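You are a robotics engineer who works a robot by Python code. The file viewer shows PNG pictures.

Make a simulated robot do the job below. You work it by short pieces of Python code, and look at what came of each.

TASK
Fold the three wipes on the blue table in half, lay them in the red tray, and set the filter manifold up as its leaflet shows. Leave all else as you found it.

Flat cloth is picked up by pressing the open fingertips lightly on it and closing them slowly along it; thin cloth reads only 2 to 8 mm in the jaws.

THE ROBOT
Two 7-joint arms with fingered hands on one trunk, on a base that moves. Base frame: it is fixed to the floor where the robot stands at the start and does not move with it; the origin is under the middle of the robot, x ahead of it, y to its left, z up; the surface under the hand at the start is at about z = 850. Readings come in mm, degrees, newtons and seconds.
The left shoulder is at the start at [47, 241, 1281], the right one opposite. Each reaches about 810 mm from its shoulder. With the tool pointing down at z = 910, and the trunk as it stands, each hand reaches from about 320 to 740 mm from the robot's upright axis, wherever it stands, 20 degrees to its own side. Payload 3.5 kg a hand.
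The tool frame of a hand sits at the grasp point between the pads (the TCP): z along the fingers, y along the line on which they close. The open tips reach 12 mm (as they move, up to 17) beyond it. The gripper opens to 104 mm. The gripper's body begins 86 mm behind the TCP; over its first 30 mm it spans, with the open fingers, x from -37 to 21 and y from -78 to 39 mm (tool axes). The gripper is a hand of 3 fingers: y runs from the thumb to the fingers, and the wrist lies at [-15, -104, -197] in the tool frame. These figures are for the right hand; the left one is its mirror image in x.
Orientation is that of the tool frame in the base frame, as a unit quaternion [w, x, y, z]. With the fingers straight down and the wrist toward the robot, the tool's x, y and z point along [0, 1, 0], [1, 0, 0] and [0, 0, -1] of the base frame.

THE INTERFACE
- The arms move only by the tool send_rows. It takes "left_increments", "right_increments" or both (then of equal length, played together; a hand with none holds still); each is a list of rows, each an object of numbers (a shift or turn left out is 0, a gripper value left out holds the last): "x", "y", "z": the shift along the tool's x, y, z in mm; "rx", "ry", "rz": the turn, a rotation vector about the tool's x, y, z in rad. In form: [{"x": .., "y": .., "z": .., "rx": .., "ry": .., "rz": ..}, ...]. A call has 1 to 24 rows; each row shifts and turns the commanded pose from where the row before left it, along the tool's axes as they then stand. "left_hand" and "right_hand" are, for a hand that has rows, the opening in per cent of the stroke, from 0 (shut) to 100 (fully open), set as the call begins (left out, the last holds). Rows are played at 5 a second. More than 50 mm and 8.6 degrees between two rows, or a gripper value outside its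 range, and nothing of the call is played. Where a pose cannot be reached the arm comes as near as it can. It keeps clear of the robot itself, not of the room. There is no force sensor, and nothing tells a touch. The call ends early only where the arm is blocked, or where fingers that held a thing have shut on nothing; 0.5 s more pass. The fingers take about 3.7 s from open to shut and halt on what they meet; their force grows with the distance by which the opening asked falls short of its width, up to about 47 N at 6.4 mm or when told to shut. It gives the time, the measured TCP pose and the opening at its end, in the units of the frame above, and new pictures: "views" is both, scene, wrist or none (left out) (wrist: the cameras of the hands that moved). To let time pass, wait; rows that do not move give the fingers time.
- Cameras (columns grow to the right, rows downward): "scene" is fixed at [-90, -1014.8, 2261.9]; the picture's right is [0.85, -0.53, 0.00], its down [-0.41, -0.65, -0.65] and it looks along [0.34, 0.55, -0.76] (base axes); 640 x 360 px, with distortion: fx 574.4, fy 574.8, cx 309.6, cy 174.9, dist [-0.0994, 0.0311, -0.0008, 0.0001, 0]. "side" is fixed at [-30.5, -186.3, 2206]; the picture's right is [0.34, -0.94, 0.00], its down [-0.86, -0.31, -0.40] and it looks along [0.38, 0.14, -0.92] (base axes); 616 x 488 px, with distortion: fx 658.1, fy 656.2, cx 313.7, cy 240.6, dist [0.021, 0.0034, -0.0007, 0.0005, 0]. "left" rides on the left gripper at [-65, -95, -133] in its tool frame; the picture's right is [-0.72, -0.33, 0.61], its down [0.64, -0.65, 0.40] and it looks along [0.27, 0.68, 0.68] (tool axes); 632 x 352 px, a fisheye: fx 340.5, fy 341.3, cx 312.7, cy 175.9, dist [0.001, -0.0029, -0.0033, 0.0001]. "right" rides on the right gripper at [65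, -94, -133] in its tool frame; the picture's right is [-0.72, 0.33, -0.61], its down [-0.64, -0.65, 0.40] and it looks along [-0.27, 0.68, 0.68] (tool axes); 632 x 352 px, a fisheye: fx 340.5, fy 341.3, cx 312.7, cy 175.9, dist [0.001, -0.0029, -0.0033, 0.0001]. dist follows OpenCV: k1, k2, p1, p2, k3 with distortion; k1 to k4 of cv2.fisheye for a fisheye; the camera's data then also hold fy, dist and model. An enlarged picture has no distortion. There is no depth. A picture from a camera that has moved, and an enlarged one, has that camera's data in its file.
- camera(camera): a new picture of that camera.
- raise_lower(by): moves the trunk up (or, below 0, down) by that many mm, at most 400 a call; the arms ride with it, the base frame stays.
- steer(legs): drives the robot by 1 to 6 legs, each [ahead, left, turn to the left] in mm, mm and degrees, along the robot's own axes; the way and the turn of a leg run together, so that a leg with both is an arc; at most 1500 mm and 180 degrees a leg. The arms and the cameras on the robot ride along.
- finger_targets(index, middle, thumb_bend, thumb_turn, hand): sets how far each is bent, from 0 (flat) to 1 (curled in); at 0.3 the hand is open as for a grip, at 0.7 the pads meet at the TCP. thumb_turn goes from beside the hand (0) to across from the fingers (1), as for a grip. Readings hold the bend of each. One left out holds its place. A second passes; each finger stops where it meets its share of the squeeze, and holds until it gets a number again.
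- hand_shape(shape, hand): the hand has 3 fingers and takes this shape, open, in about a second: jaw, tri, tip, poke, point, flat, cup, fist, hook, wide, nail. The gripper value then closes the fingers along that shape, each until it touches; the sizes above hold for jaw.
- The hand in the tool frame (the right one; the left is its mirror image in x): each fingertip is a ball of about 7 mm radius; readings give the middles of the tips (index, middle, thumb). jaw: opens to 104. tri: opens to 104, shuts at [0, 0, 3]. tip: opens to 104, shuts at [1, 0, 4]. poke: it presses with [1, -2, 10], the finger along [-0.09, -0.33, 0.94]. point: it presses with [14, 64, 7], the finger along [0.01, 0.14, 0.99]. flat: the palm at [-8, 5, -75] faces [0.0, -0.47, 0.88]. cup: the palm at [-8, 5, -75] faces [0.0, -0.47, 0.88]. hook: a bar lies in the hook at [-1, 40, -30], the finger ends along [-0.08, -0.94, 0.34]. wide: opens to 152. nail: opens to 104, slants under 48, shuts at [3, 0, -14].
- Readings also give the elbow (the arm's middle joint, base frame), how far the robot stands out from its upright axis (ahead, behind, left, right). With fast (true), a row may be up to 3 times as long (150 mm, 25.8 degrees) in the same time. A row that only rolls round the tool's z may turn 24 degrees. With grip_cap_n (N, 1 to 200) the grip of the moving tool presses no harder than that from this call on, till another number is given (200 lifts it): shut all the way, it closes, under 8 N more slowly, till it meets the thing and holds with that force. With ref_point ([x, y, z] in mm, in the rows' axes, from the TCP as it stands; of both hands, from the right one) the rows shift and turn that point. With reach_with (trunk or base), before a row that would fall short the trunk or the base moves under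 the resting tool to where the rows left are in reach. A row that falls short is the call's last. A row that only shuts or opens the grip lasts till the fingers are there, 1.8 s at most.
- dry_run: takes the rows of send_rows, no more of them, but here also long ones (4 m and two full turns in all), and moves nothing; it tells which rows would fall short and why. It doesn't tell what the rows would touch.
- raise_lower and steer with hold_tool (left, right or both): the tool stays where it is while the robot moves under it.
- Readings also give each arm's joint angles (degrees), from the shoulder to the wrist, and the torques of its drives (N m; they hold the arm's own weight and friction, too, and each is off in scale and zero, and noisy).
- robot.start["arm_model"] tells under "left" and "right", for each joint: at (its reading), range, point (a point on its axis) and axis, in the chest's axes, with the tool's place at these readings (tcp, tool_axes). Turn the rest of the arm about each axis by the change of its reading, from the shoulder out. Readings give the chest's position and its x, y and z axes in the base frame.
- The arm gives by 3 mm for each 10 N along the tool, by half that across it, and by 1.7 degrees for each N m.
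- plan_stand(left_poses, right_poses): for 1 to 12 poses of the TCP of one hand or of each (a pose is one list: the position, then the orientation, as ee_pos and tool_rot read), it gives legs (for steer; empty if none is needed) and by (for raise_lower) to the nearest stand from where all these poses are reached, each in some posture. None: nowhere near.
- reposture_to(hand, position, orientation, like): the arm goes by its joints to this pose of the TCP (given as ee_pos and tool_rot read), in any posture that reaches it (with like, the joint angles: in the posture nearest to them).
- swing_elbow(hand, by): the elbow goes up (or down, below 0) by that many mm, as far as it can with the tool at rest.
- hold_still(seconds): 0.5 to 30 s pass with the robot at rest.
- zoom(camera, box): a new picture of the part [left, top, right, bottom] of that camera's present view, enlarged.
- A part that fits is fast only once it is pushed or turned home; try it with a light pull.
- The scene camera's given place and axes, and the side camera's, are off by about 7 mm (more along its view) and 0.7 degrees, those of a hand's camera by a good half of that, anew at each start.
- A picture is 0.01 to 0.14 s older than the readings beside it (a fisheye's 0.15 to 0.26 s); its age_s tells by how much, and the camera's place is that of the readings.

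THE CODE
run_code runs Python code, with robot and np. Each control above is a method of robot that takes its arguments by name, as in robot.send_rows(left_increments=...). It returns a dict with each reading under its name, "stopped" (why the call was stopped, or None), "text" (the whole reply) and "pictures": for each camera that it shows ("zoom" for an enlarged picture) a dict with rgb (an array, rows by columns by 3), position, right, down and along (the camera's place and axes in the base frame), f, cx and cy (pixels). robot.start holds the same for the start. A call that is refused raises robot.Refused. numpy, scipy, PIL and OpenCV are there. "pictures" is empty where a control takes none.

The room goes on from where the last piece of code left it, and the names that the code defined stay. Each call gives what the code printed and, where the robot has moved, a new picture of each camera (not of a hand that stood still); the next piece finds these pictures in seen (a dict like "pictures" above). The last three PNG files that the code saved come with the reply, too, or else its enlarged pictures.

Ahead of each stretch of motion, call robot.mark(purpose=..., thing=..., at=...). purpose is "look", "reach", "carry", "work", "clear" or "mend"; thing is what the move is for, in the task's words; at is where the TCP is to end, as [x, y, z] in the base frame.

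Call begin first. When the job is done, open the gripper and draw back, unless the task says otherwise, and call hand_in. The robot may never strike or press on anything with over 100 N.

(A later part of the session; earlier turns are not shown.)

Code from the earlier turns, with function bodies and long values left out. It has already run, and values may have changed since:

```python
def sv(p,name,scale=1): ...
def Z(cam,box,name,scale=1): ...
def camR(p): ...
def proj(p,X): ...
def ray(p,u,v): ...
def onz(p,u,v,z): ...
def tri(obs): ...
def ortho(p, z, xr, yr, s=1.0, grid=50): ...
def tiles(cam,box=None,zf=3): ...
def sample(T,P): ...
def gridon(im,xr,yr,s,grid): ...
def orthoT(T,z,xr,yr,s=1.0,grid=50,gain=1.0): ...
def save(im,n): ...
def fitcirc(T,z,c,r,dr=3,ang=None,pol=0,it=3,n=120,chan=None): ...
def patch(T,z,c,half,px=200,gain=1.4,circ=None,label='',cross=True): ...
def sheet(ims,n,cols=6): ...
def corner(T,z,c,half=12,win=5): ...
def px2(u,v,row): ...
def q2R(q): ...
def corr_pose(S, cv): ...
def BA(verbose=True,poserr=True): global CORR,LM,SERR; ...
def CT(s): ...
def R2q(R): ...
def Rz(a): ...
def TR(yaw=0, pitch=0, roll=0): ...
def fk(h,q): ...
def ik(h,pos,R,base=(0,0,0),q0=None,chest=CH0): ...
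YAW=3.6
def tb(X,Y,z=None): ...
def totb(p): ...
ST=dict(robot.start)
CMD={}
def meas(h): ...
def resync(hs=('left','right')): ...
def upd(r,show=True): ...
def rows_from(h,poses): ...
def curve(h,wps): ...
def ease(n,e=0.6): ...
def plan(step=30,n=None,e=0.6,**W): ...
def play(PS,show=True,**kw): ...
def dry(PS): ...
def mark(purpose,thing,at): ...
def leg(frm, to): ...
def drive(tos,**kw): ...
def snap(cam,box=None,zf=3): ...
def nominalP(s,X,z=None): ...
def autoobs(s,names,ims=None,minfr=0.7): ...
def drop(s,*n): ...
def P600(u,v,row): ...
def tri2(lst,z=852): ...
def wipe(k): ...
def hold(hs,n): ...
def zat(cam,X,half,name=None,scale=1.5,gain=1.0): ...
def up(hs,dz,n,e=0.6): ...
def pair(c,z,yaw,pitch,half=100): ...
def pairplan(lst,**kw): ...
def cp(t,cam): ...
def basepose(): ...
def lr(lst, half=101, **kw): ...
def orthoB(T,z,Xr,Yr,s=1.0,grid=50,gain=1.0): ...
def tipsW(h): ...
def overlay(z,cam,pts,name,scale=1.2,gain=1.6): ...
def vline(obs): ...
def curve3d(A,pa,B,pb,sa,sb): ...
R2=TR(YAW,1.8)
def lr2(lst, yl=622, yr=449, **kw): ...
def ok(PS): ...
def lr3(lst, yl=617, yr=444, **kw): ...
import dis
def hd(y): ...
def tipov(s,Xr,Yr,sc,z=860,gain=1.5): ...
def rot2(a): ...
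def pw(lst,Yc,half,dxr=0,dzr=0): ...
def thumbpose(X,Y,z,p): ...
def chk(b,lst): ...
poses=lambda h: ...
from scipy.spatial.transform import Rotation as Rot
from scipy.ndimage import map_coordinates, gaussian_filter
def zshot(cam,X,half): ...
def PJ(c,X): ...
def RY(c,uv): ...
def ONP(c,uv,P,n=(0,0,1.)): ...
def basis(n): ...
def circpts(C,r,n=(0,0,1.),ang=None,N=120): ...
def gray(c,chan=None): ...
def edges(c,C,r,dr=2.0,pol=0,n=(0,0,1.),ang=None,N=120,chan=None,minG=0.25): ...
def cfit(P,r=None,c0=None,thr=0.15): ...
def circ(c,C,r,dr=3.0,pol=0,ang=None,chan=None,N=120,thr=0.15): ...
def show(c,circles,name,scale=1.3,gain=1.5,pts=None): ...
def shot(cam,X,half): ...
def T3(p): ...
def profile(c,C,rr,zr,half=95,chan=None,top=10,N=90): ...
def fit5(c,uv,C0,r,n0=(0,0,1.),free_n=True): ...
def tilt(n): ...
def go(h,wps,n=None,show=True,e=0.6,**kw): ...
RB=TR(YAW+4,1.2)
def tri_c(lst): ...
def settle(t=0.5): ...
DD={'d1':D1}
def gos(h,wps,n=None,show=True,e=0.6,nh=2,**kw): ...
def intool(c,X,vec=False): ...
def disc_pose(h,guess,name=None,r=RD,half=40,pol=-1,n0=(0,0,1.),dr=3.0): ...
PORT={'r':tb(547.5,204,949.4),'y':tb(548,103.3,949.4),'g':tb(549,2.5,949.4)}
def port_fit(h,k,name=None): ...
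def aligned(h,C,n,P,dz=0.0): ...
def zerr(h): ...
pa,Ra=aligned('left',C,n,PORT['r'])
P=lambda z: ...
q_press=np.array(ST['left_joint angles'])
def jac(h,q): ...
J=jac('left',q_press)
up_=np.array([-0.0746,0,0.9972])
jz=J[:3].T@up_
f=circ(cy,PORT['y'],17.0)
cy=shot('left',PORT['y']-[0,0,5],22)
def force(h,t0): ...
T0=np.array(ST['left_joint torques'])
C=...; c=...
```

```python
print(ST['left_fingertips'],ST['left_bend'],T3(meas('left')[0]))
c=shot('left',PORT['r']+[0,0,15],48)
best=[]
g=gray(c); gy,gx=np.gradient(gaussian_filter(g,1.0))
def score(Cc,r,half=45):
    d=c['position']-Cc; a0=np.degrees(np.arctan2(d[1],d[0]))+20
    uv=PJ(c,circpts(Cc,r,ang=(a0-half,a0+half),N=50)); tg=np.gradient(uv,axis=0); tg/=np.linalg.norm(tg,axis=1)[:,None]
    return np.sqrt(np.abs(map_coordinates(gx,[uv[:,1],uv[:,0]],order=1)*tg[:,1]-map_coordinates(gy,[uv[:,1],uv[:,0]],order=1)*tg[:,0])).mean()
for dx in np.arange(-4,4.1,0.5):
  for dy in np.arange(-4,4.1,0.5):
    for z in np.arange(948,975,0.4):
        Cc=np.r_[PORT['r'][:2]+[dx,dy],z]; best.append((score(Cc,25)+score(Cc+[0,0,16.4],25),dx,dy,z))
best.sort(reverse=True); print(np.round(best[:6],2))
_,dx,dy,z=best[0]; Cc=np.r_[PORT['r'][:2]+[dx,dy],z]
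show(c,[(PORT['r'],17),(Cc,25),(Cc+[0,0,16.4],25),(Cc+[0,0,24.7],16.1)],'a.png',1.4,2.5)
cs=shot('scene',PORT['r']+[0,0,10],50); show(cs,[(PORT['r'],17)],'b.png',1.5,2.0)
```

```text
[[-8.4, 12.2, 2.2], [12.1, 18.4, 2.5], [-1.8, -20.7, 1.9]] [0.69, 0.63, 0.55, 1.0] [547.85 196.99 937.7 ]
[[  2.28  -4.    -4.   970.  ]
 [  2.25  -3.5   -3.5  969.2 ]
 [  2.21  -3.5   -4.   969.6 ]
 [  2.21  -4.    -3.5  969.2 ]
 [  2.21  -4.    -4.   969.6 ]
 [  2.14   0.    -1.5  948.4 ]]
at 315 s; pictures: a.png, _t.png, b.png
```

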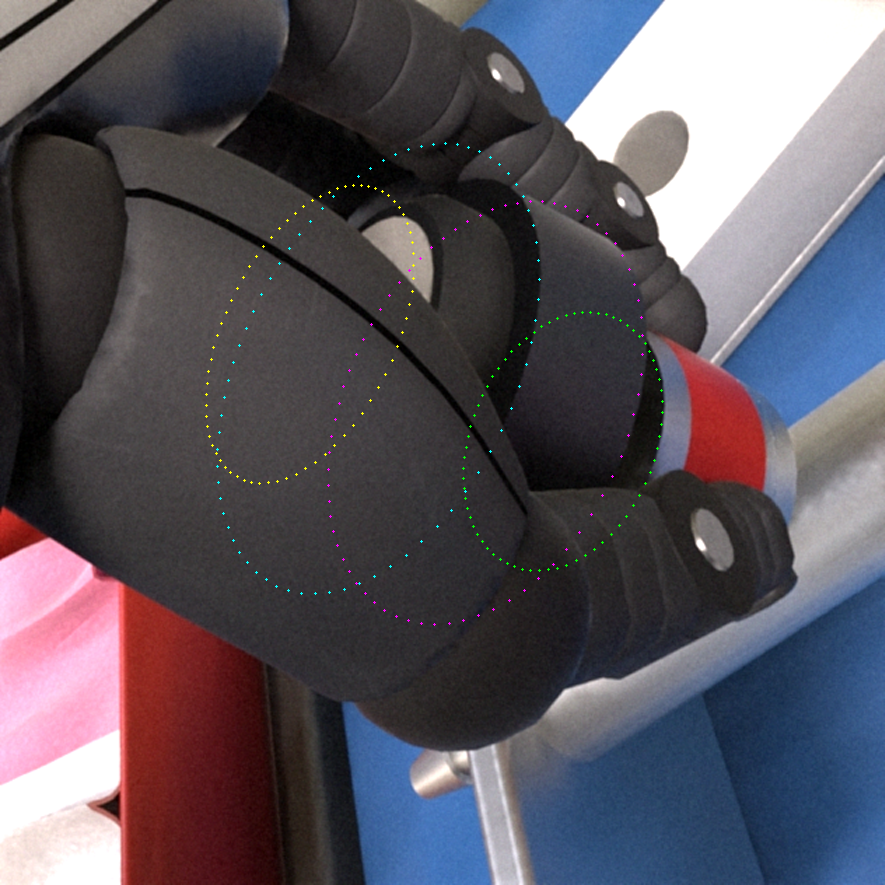

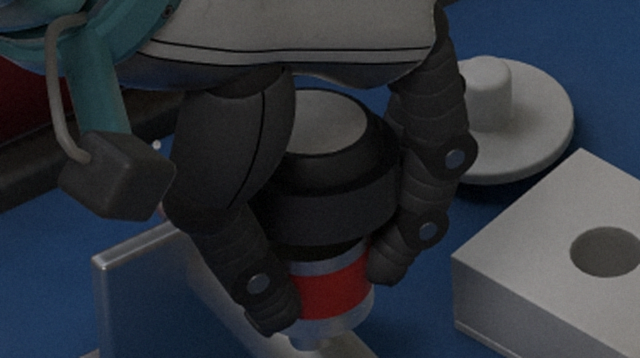

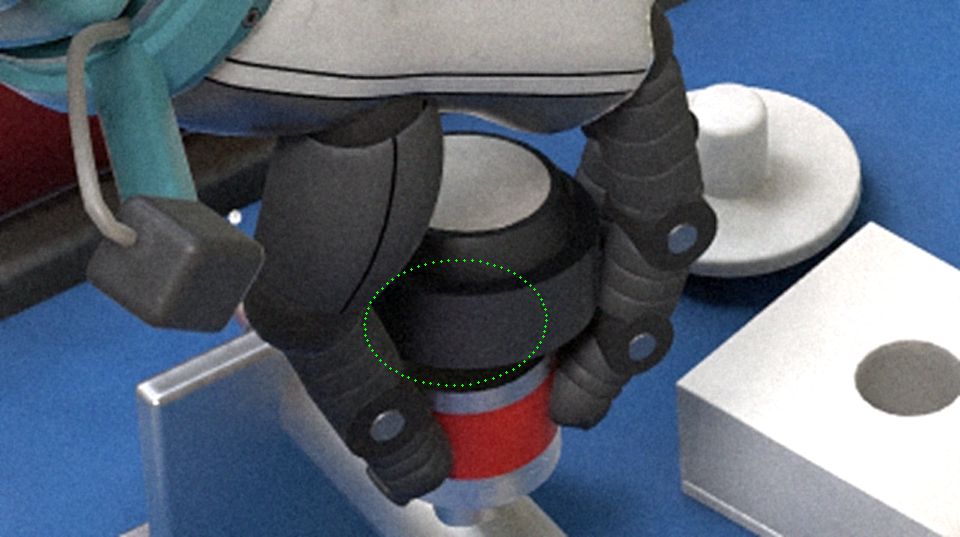

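```python
mark('mend','filter base',P(961)[0])
pm=meas('left')[0]
gos('left',[(np.r_[pa[0],pa[1]-2,940],Ra)],n=2,nh=0,e=0.2,show=False)
gos('left',[P(941),P(943)],n=8,nh=0,left_hand=70)
gos('left',[P(962)],n=4,nh=2)
c,C,n=disc_pose('left',np.r_[PORT['r'][:2],973.8],'a.png')
cs=shot('scene',PORT['r']+[0,0,10],50); show(cs,[],'b.png',1.4,1.7)
```

```text
every row is in reach
left fingertips at the last pose, as now bent (base frame): [[547.0, 229.0, 938.0], [550.0, 250.0, 938.0], [513.0, 231.0, 938.0]]
every row is in reach
left fingertips at the last pose, as now bent (base frame): [[540.0, 233.0, 943.0], [549.0, 244.0, 940.0], [534.0, 228.0, 947.0]]
left [533.6 237.9 943.5] err [0.6 1.1 0.5] [-0.1  0.1 -0.1] w 73.6
right [ 461.  -190.8 1015. ] err [0.1 0.  0.3] [ 0.  -0.2 -0. ] w 73.9
t 319.4 base [23.7, -102.0, 3.1] chest [49.0, -100.0, 1283.2]
every row is in reach
left fingertips at the last pose, as now bent (base frame): [[577.0, 237.0, 959.0], [575.0, 254.0, 959.0], [489.0, 232.0, 959.0]]
left [533.7 237.9 962.4] err [0.7 1.1 0.4] [-0.1  0.1 -0.1] w 73.6
right [ 461.  -190.8 1014.9] err [0.1 0.  0.2] [0. 0. 0.] w 73.9
t 320.7 base [23.7, -102.0, 3.1] chest [48.9, -99.9, 1283.8]
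  circle [548.23 204.21 973.69] tilt [-0.02 -0.14] rms 0.029 n 109 | in tool [  0.35   0.81 -11.28] [0.38 0.74]
at 321 s; pictures: scene, left, side, a.png, _t.png, b.png
```

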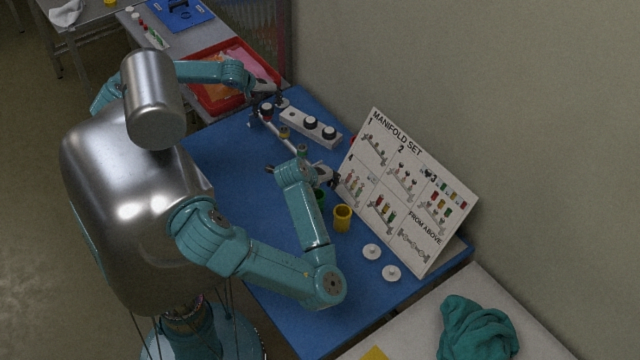

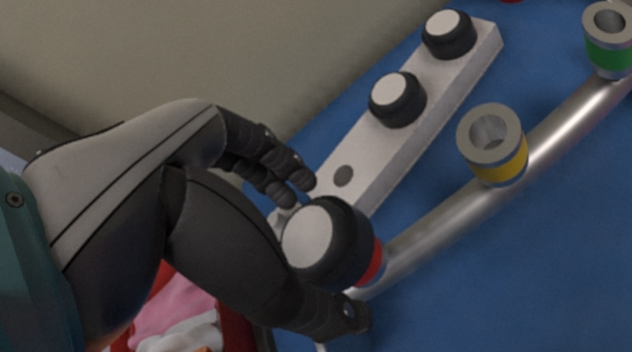

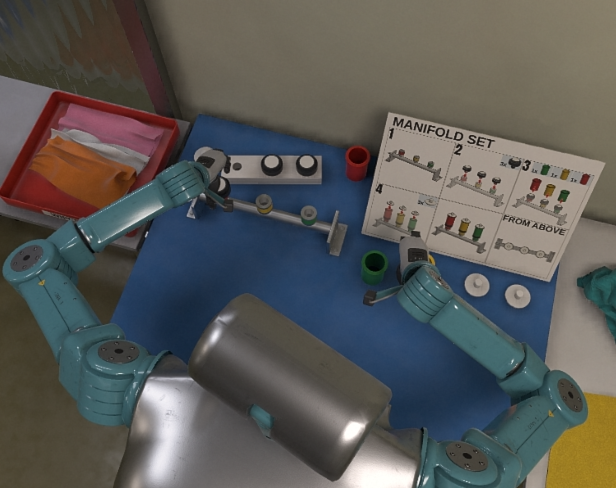

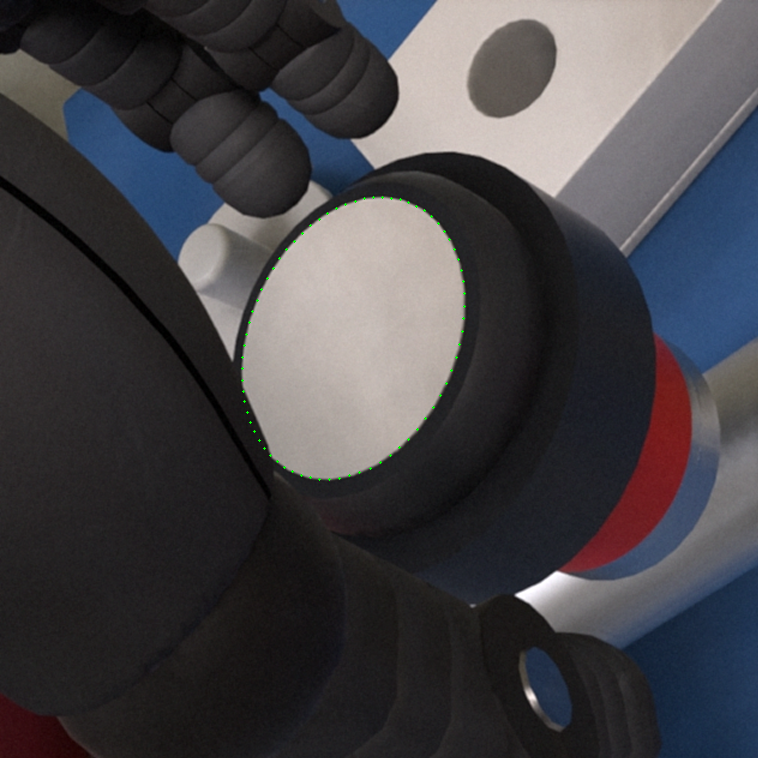

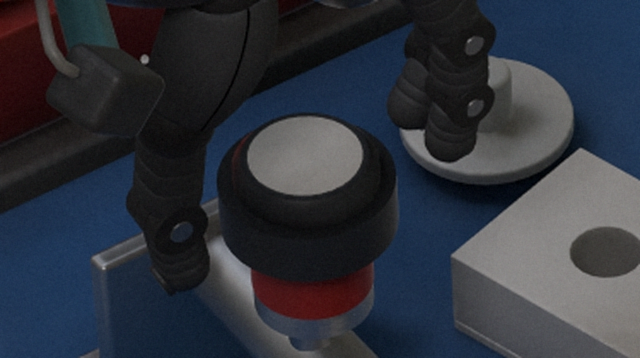

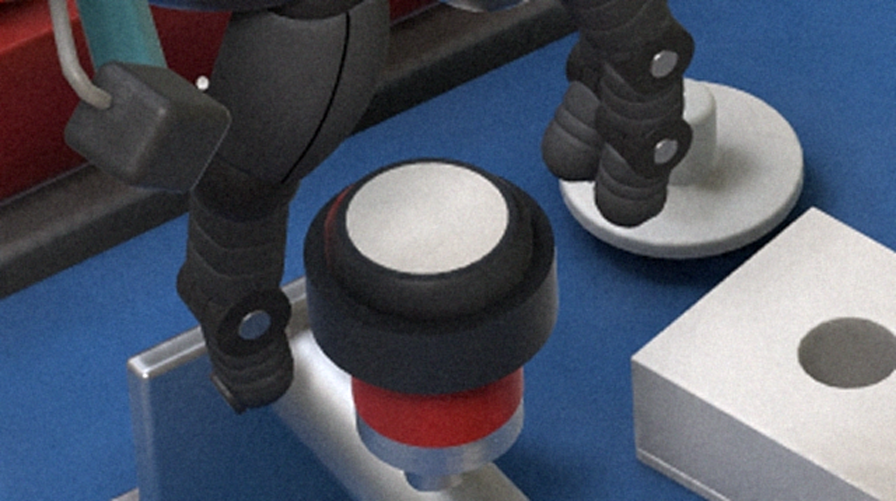

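```python
mark('work','filter base',np.r_[C[:2],984])
Ctop=C.copy()
gos('left',[P(1003)],n=4,nh=0,show=False)
r=robot.hand_shape(shape='poke',hand='left'); ST.update({k:v for k,v in r.items() if k!='pictures'}); print(ST['left_fingertips'])
pk=np.r_[Ctop[:2],0]-Ra@np.array([-1,-2,10.]); pk[2]=0
PK=lambda z:(np.r_[pk[:2],z],Ra)
gos('left',[PK(987)],n=3,nh=1); T0=np.array(ST['left_joint torques'])
for z in (968,953):
    gos('left',[PK(z)],n=4,nh=1,e=0.2); F=force('left',T0); print('F',F,ST['stopped'],ST['left_fingertips'])
    if F>38 or ST['stopped']: break
cs=shot('scene',PORT['r']+[0,0,20],50); show(cs,[],'b.png',1.4,1.7)
```

```text
every row is in reach
left fingertips at the last pose, as now bent (base frame): [[577.0, 237.0, 1000.0], [575.0, 254.0, 1000.0], [489.0, 232.0, 1000.0]]
[[-1.5, 7.3, 5.1], [8.9, -2.6, -44.7], [-10.3, 0.6, -39.1]]
every row is in reach
left fingertips at the last pose, as now bent (base frame): [[545.0, 240.0, 983.0], [532.0, 248.0, 1032.0], [539.0, 230.0, 1026.0]]
left [537.4 240.3 987.6] err [1.4 0.9 0.6] [-0.1  0.1 -0.1] w 0.0
right [ 461.  -190.8 1014.9] err [0.1 0.  0.2] [ 0.1 -0.1  0. ] w 73.9
t 324.5 base [23.7, -102.0, 3.1] chest [48.9, -99.9, 1283.8]
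every row is in reach
left fingertips at the last pose, as now bent (base frame): [[538.0, 238.0, 965.0], [531.0, 248.0, 1015.0], [534.0, 233.0, 1009.0]]
left [540.4 241.4 983.7] err [ 4.4  2.  15.7] [-0.3 -1.3 -0.1] w 0.0
right [ 459.7 -191.3 1015.1] err [-1.2 -0.5  0.4] [ 0.  -0.2 -0. ] w 73.9
t 326.0 base [23.7, -102.0, 3.1] chest [47.2, -100.6, 1284.0]
F 24.6 None [[-3.2, -2.9, 2.0], [9.0, -4.3, -47.3], [-6.3, -4.2, -40.9]]
every row is in reach
left fingertips at the last pose, as now bent (base frame): [[534.0, 237.0, 951.0], [531.0, 248.0, 1000.0], [533.0, 233.0, 994.0]]
left [542.7 241.9 983. ] err [ 6.7  2.5 30. ] [-0.5 -2.3  0. ] w 0.0
right [ 458.1 -192.  1015.7] err [-2.8 -1.2  1. ] [ 0.1 -0.2  0. ] w 73.9
t 327.6 base [23.7, -102.0, 3.1] chest [45.2, -101.6, 1284.1]
F 45.3 None [[-2.9, -4.7, 1.5], [9.0, -4.3, -47.3], [-6.1, -4.0, -40.8]]
at 328 s; pictures: scene, left, side, _t.png, b.png
```

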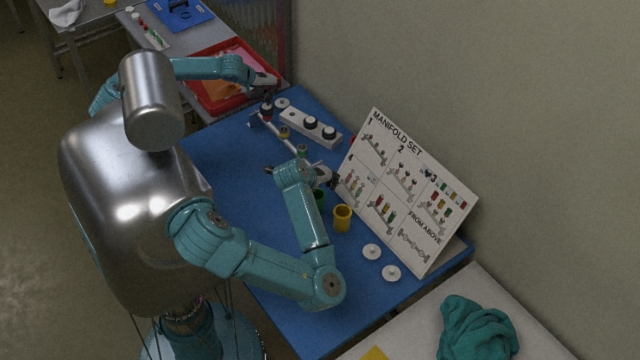

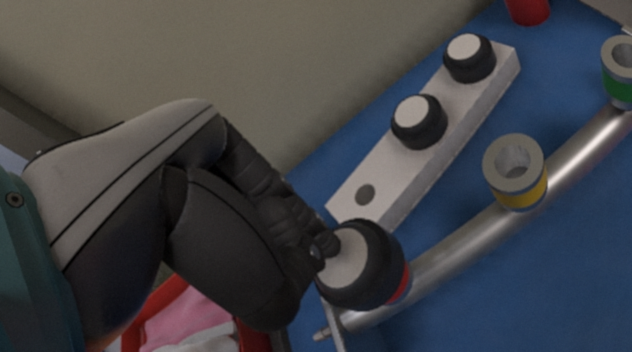

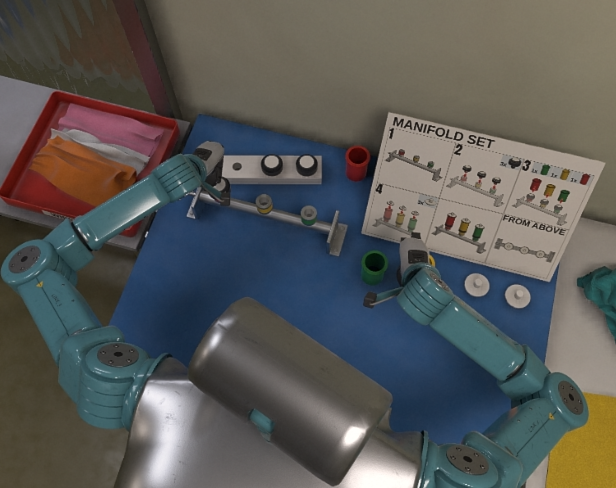

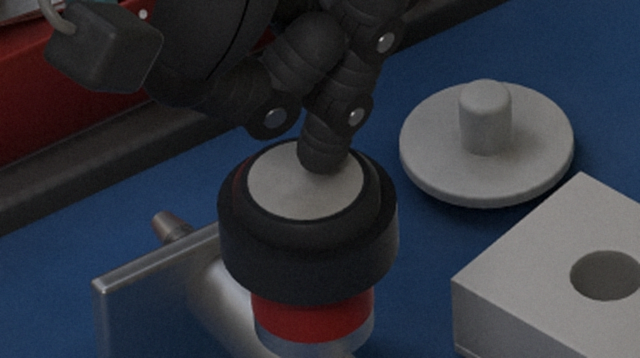

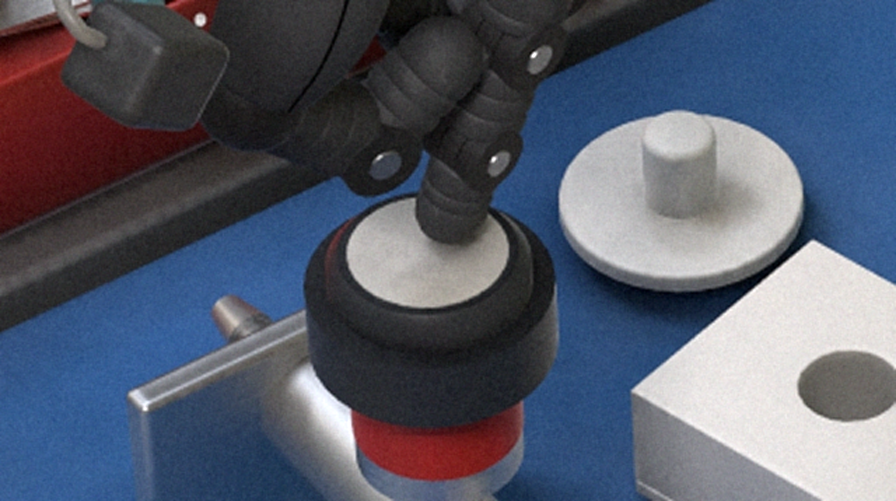

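```python
gos('left',[PK(985),PK(1005)],n=6,nh=0,show=False)
r=robot.hand_shape(shape='jaw',hand='left'); ST.update({k:v for k,v in r.items() if k!='pictures'}); print(ST['left_fingertips'],ST['left_gripper_width'])
gos('left',[P(985),P(961.5)],n=6,nh=1,left_hand=62)
c,C,n=disc_pose('left',np.r_[PORT['r'][:2],973.8])
play(hold(['left'],5),left_hand=0,grip_cap_n=20); T0=np.array(ST['left_joint torques'])
gos('left',[P(964.5)],n=2,nh=2,e=0.3); print('F',force('left',T0))
p,R=meas('left'); c,C,n=disc_pose('left',p+R@[0.6,0.6,-12.0])
```

```text
every row is in reach
left fingertips at the last pose, as now bent (base frame): [[532.0, 237.0, 1004.0], [531.0, 248.0, 1052.0], [533.0, 234.0, 1046.0]]
[[-6.1, 54.0, 4.0], [11.7, 51.4, 4.1], [-0.6, -56.1, 3.2]] 94.7
every row is in reach
left fingertips at the last pose, as now bent (base frame): [[589.0, 239.0, 959.0], [590.0, 256.0, 959.0], [474.0, 230.0, 959.0]]
left [533.2 237.5 962. ] err [0.2 0.7 0.5] [-0.1  0.1 -0.1] w 63.0
right [ 461.  -190.8 1015. ] err [0.1 0.  0.3] [ 0.  -0.2 -0. ] w 73.9
t 332.1 base [23.7, -102.0, 3.1] chest [49.0, -99.9, 1283.1]
  circle [548.14 203.35 972.24] tilt [ 0.03 -0.15] rms 0.023 n 120 | in tool [ -0.18   1.2  -10.23] [0.36 0.78]
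left [533.1 237.5 962.2] err [0.1 0.7 0.7] [-0.1  0.1 -0.1] w 40.9
right [ 461.  -190.8 1015. ] err [0.1 0.  0.3] [ 0.  -0.2 -0. ] w 73.9
t 334.3 base [23.7, -102.0, 3.1] chest [49.0, -100.0, 1283.1]
every row is in reach
left fingertips at the last pose, as now bent (base frame): [[562.0, 235.0, 961.0], [559.0, 252.0, 962.0], [504.0, 234.0, 962.0]]
left [533.1 237.6 964.8] err [0.1 0.8 0.3] [-0.1  0.1 -0.1] w 40.9
right [ 461.  -190.8 1014.9] err [0.1 0.  0.2] [ 0.1 -0.1  0. ] w 73.9
t 335.2 base [23.7, -102.0, 3.1] chest [49.0, -99.9, 1283.1]
F -0.4
  circle [548.54 204.2  976.37] tilt [-0.28  0.44] rms 0.032 n 108 | in tool [  0.54   1.76 -11.55] [0.98 0.51]
at 335 s; pictures: scene, left, side, _t.png
```

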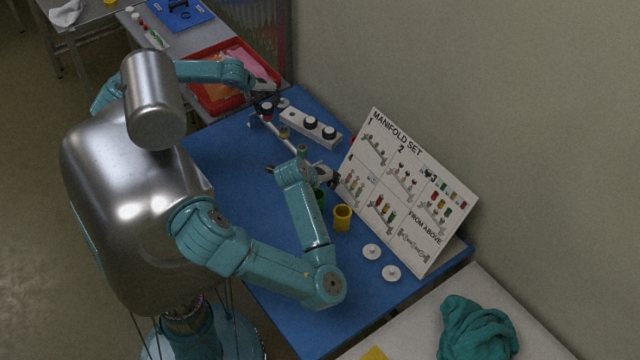

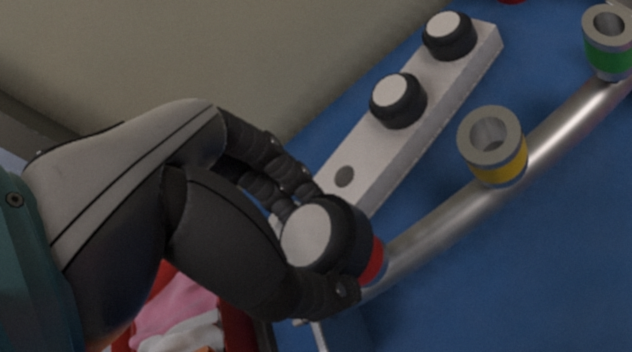

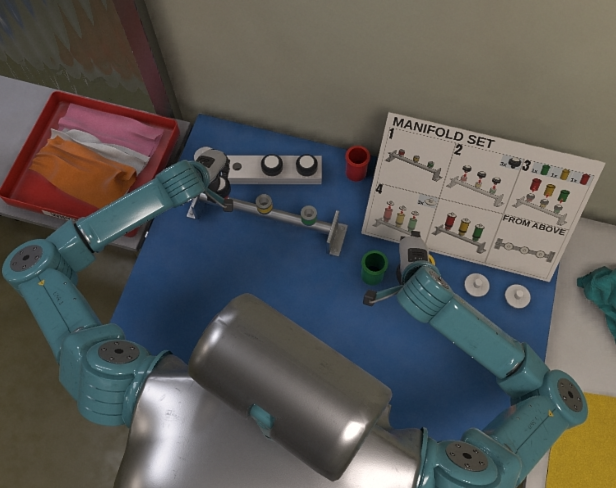

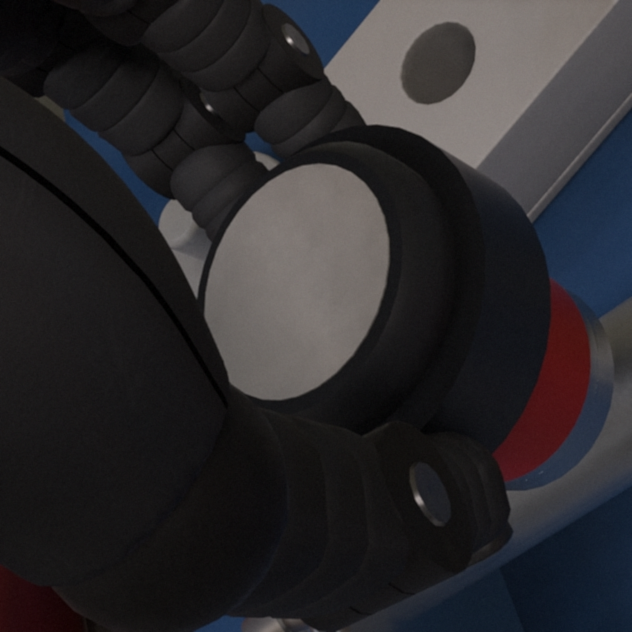

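```python
mark('carry','filter base',P(961)[0])
gos('left',[P(961)],n=2,nh=0,show=False)
mark('clear','filter base',P(1000)[0])
gos('left',[P(961.5)],n=3,nh=0,left_hand=72,show=False)
R2=TR(YAW+2,1.2)
g2=np.r_[DD['d2'][:2],891.3]-1.0*R2[:,0]
mark('reach','filter base',g2)
gos('left',[P(1000),(tb(610,175,1005),R2),(np.r_[g2[:2],985]+[-10,5,0],R2),(np.r_[g2[:2],925],R2)],n=14,nh=2)
c,C,n=disc_pose('left',DD['d2'],'a.png')
cs=shot('scene',PORT['r']+[0,0,10],50); show(cs,[],'b.png',1.2,1.7)
```

```text
every row is in reach
left fingertips at the last pose, as now bent (base frame): [[561.0, 235.0, 958.0], [559.0, 252.0, 958.0], [504.0, 234.0, 958.0]]
every row is in reach
left fingertips at the last pose, as now bent (base frame): [[561.0, 235.0, 958.0], [559.0, 252.0, 959.0], [504.0, 234.0, 959.0]]
Traceback (most recent call last):
  File "code154", line 5, in <module>
    R2=TR(YAW+2,1.2)
  File "code12", line 9, in TR
    return Rz(yaw)@Rot.from_euler('x',roll,degrees=True).as_matrix()@Rot.from_euler('y',-pitch,degrees=True).as_matrix()@RD
           ~~~~~~~~~~~~~~~~~~~~~~~~~~~~~~~~~~~~~~~~~~~~~~~~~~~~~~~~~~~~~~~~~~~~~~~~~~~~~~~~~~~~~~~~~~~~~~~~~~~~~~~~~~~~~^~~
ValueError: matmul: Input operand 1 does not have enough dimensions (has 0, gufunc core with signature (n?,k),(k,m?)->(n?,m?) requires 1)
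at 338 s; pictures: scene, left, side
```

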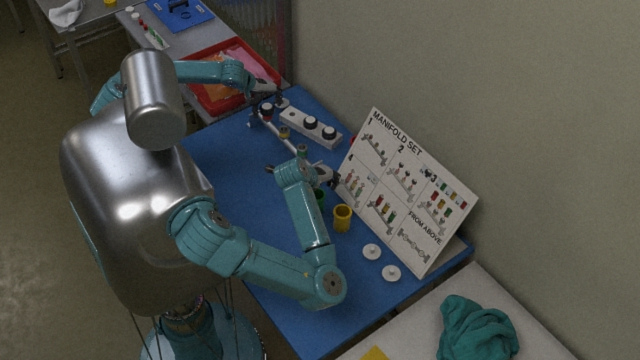

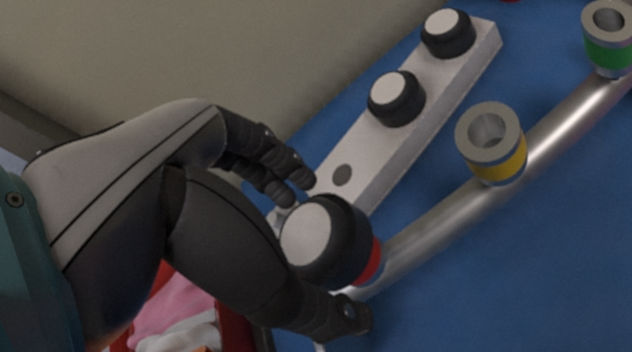

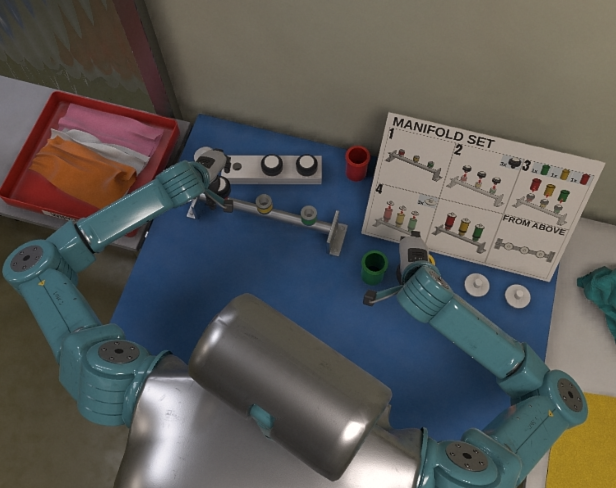

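```python
RD=np.array([[0,1,0],[1,0,0],[0,0,-1.]])
import types
def gl(fn,seen=None):
    s=set()
    def walk(co):
        for ins in dis.get_instructions(co):
            if ins.opname=='LOAD_GLOBAL': s.add(ins.argval)
        for k in co.co_consts:
            if isinstance(k,types.CodeType): walk(k)
    walk(fn.__code__); return s
allg=set()
for fn in [plan,play,hold,up,drive,mark,tipsW,ok,dry,TR,meas,resync,zat,snap,CT,orthoB,orthoT,save,Z,cp,tb,totb,ik,fk]:
    allg|=gl(fn)
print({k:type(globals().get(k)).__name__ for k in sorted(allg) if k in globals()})
print(np.allclose(TR(YAW+4,1.2),RB))
R2=TR(YAW+2,1.2)
g2=np.r_[DD['d2'][:2],891.3]-1.0*R2[:,0]
mark('reach','filter base',g2)
gos('left',[P(1000),(tb(610,175,1005),R2),(np.r_[g2[:2],985]+[-10,5,0],R2),(np.r_[g2[:2],925],R2)],n=14,nh=2)
c,C,n=disc_pose('left',DD['d2'],'a.png')
cs=shot('scene',PORT['r']+[0,0,10],50); show(cs,[],'b.png',1.2,1.7)
```

```text
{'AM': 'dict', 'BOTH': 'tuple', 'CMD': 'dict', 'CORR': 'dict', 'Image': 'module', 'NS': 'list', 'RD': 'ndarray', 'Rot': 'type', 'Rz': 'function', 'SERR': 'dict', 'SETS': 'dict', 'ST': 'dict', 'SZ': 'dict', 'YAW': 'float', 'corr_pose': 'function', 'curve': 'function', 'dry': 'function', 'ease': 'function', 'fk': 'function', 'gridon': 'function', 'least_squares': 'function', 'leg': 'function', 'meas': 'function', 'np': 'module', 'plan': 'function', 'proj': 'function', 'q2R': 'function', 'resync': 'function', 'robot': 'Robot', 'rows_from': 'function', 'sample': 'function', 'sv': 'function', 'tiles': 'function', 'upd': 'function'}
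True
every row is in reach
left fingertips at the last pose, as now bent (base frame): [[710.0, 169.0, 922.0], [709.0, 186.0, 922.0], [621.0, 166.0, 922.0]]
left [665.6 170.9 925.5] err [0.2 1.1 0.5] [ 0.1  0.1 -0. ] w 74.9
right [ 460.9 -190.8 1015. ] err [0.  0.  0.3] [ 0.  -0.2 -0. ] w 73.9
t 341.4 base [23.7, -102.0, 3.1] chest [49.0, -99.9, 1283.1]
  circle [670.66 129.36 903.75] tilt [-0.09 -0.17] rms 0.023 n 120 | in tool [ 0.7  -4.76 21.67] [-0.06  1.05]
at 341 s; pictures: scene, left, side, a.png, _t.png, b.png
```

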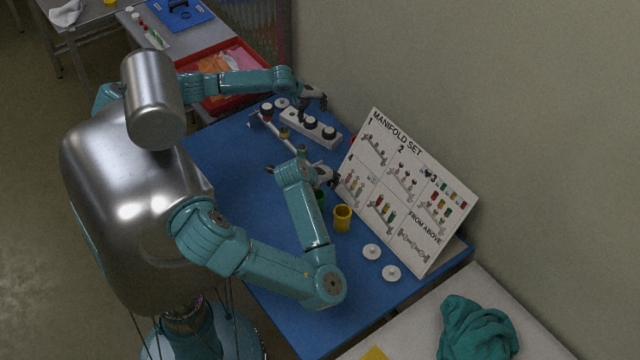

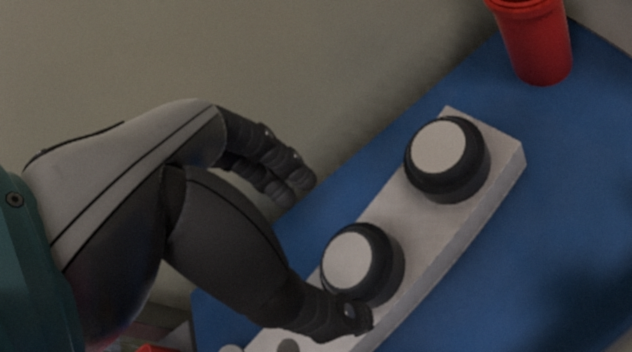

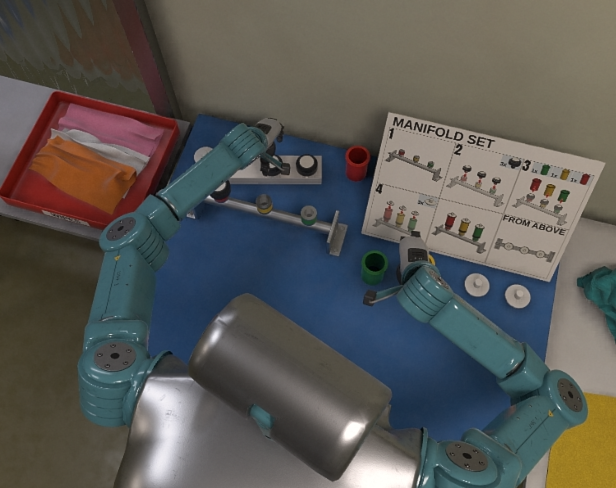

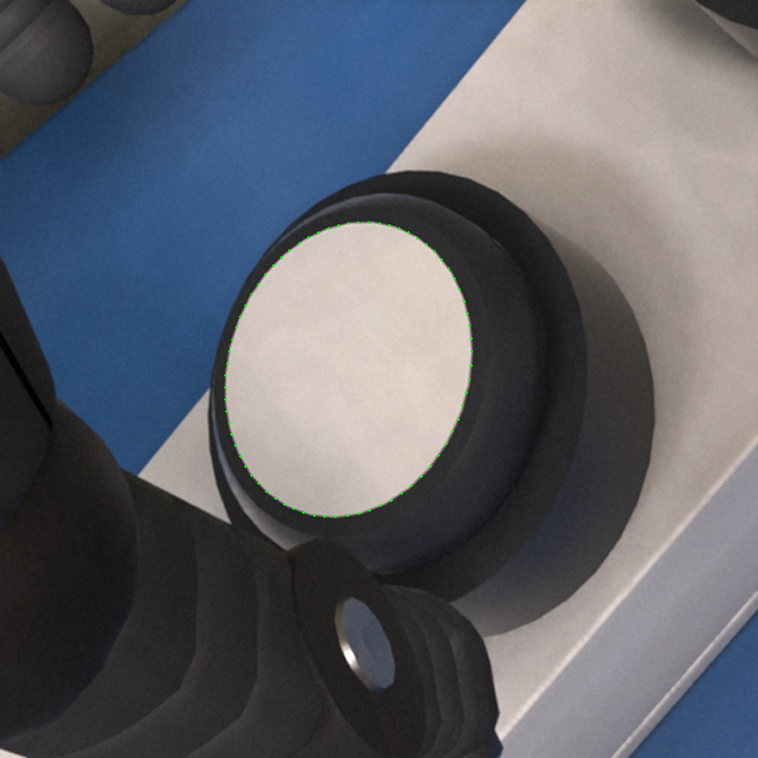

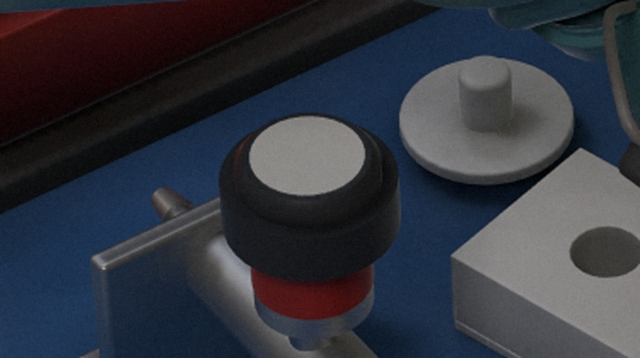

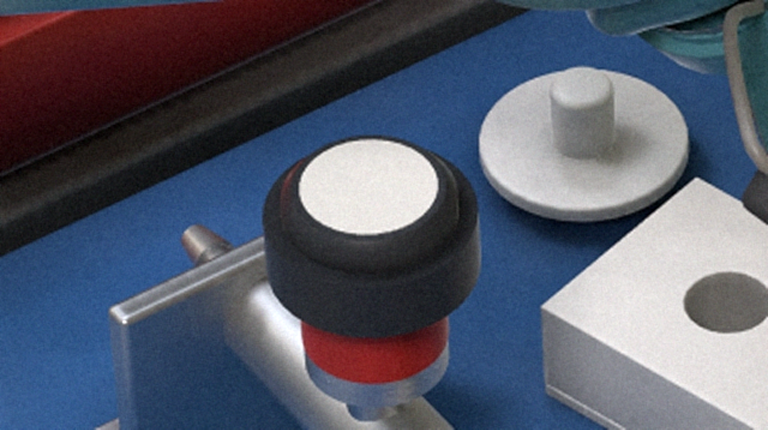

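```python
import inspect
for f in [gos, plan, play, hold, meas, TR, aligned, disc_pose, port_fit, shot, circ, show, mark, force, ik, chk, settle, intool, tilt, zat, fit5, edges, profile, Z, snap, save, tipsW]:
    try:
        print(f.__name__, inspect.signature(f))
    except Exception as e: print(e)
print(meas('left'), meas('right'))
print(C, totb(C) if True else '')
print(PORT)
```

```text
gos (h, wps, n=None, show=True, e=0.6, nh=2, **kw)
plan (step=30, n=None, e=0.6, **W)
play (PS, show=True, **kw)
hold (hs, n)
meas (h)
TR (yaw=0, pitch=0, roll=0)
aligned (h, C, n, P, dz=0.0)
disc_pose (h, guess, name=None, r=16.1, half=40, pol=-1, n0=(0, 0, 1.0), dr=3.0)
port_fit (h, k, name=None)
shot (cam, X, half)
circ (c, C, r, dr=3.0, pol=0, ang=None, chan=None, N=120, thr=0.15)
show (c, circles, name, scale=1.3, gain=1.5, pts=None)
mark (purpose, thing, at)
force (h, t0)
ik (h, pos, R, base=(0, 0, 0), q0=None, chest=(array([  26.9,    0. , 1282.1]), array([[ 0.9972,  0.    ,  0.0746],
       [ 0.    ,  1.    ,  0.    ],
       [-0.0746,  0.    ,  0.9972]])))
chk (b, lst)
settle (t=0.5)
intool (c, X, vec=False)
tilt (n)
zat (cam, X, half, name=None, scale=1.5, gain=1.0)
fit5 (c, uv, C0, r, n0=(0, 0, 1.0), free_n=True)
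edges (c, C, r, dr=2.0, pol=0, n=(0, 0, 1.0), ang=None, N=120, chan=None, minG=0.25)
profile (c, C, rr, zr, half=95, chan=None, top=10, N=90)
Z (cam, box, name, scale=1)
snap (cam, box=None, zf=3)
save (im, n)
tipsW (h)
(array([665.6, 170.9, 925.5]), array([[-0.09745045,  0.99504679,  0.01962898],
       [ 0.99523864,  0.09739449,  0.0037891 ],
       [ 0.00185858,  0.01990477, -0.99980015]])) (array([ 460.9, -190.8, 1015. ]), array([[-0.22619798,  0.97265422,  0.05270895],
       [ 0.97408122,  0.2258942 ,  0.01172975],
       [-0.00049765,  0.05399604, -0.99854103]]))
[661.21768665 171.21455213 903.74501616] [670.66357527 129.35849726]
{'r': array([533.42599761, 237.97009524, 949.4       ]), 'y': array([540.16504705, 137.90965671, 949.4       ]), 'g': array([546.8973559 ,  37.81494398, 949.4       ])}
at 341 s; pictures: none, as the robot has not moved
```

```python
h='left'
g=np.array([C[0],C[1],891.3])-1.0*R2[:,0]; g[2]=891.3
mark('reach','filter base',g)
gos(h,[(np.array([g[0],g[1],910.]),R2),(g,R2)],n=5,nh=1)
r=play(hold([h],7),left_hand=0,grip_cap_n=20)
print(meas(h))
```

```text
every row is in reach
left fingertips at the last pose, as now bent (base frame): [[706.0, 169.0, 889.0], [705.0, 186.0, 889.0], [617.0, 167.0, 888.0]]
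left [661.5 171.4 892.1] err [0.2 1.2 0.8] [0.1 0.2 0.1] w 74.9
right [ 460.9 -190.7 1015. ] err [0.  0.1 0.3] [ 0.  -0.2 -0. ] w 73.9
t 342.8 base [23.7, -102.0, 3.1] chest [49.0, -99.8, 1283.1]
left [661.7 170.8 892.1] err [0.4 0.6 0.8] [ 0.1  0.1 -0. ] w 39.3
right [ 461.  -190.8 1014.9] err [0.1 0.  0.2] [ 0.1 -0.1  0. ] w 73.9
t 346.2 base [23.7, -102.0, 3.1] chest [49.1, -99.9, 1283.1]
(array([661.7, 170.8, 892.1]), array([[-0.09745045,  0.99504679,  0.01962898],
       [ 0.99523864,  0.09739449,  0.0037891 ],
       [ 0.00185858,  0.01990477, -0.99980015]]))
at 346 s; pictures: scene, left, side
```

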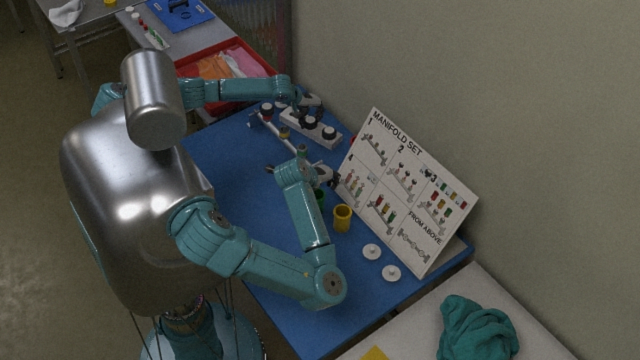

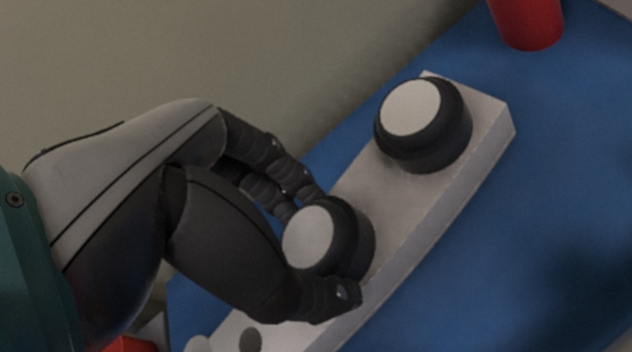

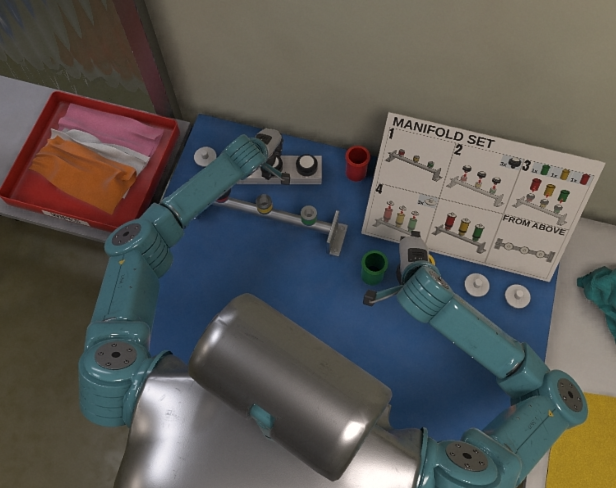

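```python
print(tipsW(h))
p,R=meas(h); c,C2,n2=disc_pose(h,C,'a.png')
zat('left',p,70,'b.png',gain=1.6)
print(r['text'][:1500])
```

```text
[array([688.38273451, 166.98951992, 888.10851898]), array([684.17410091, 184.26109706, 888.39140807]), array([629.42189865, 167.7478436 , 887.85400019])]
  circle [670.95 128.66 904.07] tilt [ 0.09 -0.12] rms 0.032 n 112 | in tool [ -0.23   0.06 -11.97] [-0.02  1.22]
time: 346.2
left_ee_pos: [661.7, 170.8, 892.1]
left_tool_rot: [0.006, 0.672, 0.741, 0.008]
left_gripper_width: 39.3
left_shape: jaw
left_bend: [0.55, 0.57, 0.55, 1.0]
left_fingertips: [[-6.4, 26.1, 4.5], [11.2, 23.6, 4.2], [0.1, -32.5, 3.6]]
left_joint angles: [58.8, 25.0, -58.6, 58.3, 33.8, -52.2, 36.9]
left_joint torques: [13.76, 1.61, 4.86, 3.42, -0.18, 0.42, -0.17]
left_elbow: [289.0, 260.0, 1129.0]
right_ee_pos: [461.0, -190.8, 1014.9]
right_tool_rot: [0.016, 0.622, 0.783, 0.021]
right_gripper_width: 73.9
right_shape: jaw
right_bend: [0.41, 0.41, 0.42, 0.99]
right_fingertips: [[6.1, 44.0, 3.9], [-12.0, 43.7, 4.2], [0.2, -45.2, 2.9]]
right_joint angles: [46.4, 34.3, -54.0, 129.4, 24.8, -95.4, 55.8]
right_joint torques: [10.38, 1.4, 4.86, 2.72, -0.52, 0.38, -0.02]
right_elbow: [279.0, -479.0, 1098.0]
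left joints allow a turn about the tool's z of: [40.0, -60.0]
trunk travel left (down, up): [-377.0, 377.0]
robot x, y, heading: [23.7, -102.0, 3.1]
stands out: [710.0, 240.0, 420.0, 460.0]
chest position: [49.1, -99.9, 1283.1]
chest axes: [[0.9957, 0.0555, -0.0741], [-0.0556, 0.9985, 0.0], [0.074, 0.0041, 0.9973]]
at 346 s; pictures: _t.png, a.png, b.png
```

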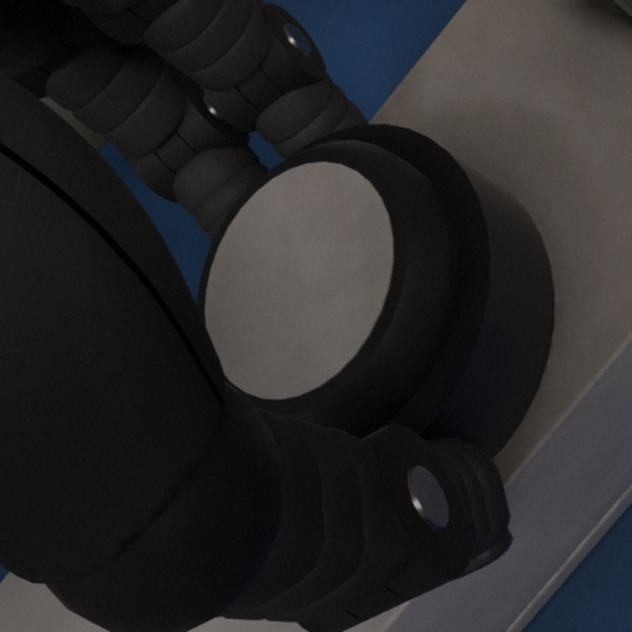

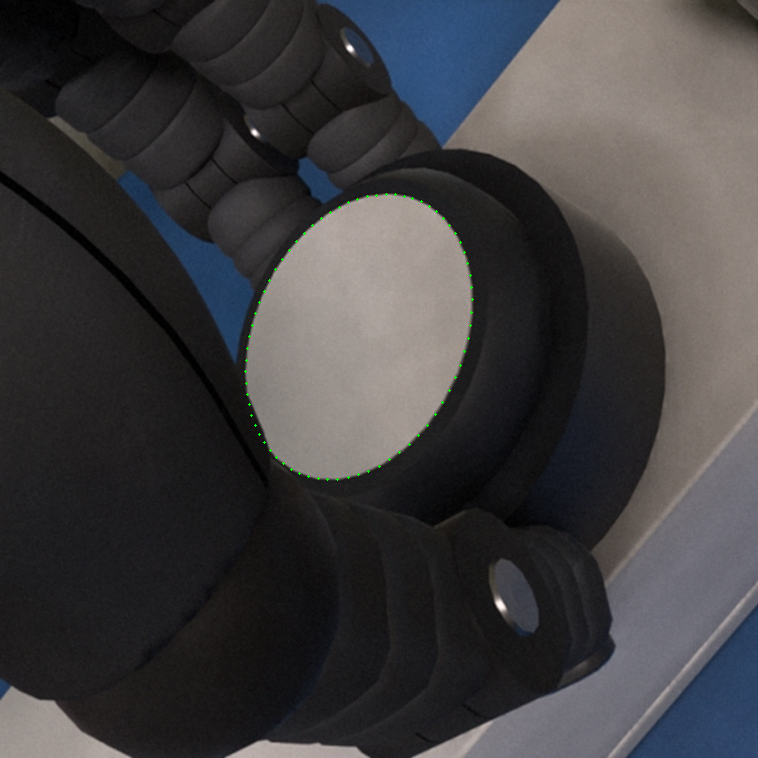

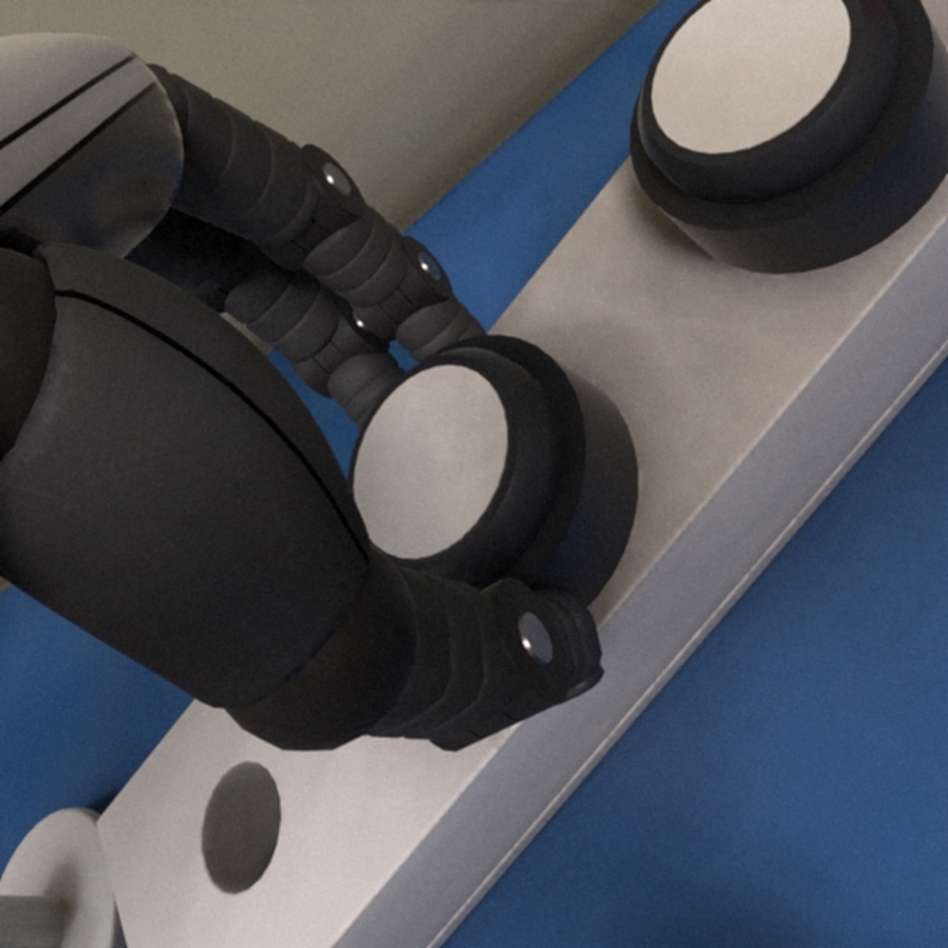

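```python
p0,R0=CMD[h]
tgt=np.array([PORT['y'][0],PORT['y'][1],1000.])+np.r_[(p0-C2)[:2],0]
mark('carry','filter base',[tgt[0],tgt[1],961])
up=lambda z:(np.array([p0[0],p0[1],z]),R0)
gos(h,[up(905),up(925),up(950),(np.array([p0[0]-25,p0[1]-7,992.]),R0),(np.array([tgt[0]+30,tgt[1]+8,1008.]),R0),(tgt,R0)],n=16,nh=2)
p,R=meas(h); c,Cb,nb=disc_pose(h,p+R@[0.,0.1,-12.0],'a.png'); c2,f,g=port_fit(h,'y','b.png')
```

```text
every row is in reach
left fingertips at the last pose, as now bent (base frame): [[567.0, 135.0, 997.0], [563.0, 152.0, 997.0], [509.0, 135.0, 997.0]]
left [ 540.5  139.  1000.4] err [0.6 1.4 0.4] [0.1 0.1 0.1] w 39.6
right [ 461.1 -190.8 1014.9] err [0.2 0.  0.2] [ 0.1 -0.1  0. ] w 73.9
t 349.9 base [23.7, -102.0, 3.1] chest [49.1, -100.0, 1283.3]
  circle [ 547.29  104.68 1012.41] tilt [-0.03  0.02] rms 0.028 n 111 | in tool [ -0.06  -0.64 -12.03] [0.13 1.11]
 port y [546.05 102.19 949.4 ] 16.85 0.52 | bore [548.6 104.1 949.4] 10.05 0.52
at 350 s; pictures: scene, left, side, a.png, _t.png, b.png
```

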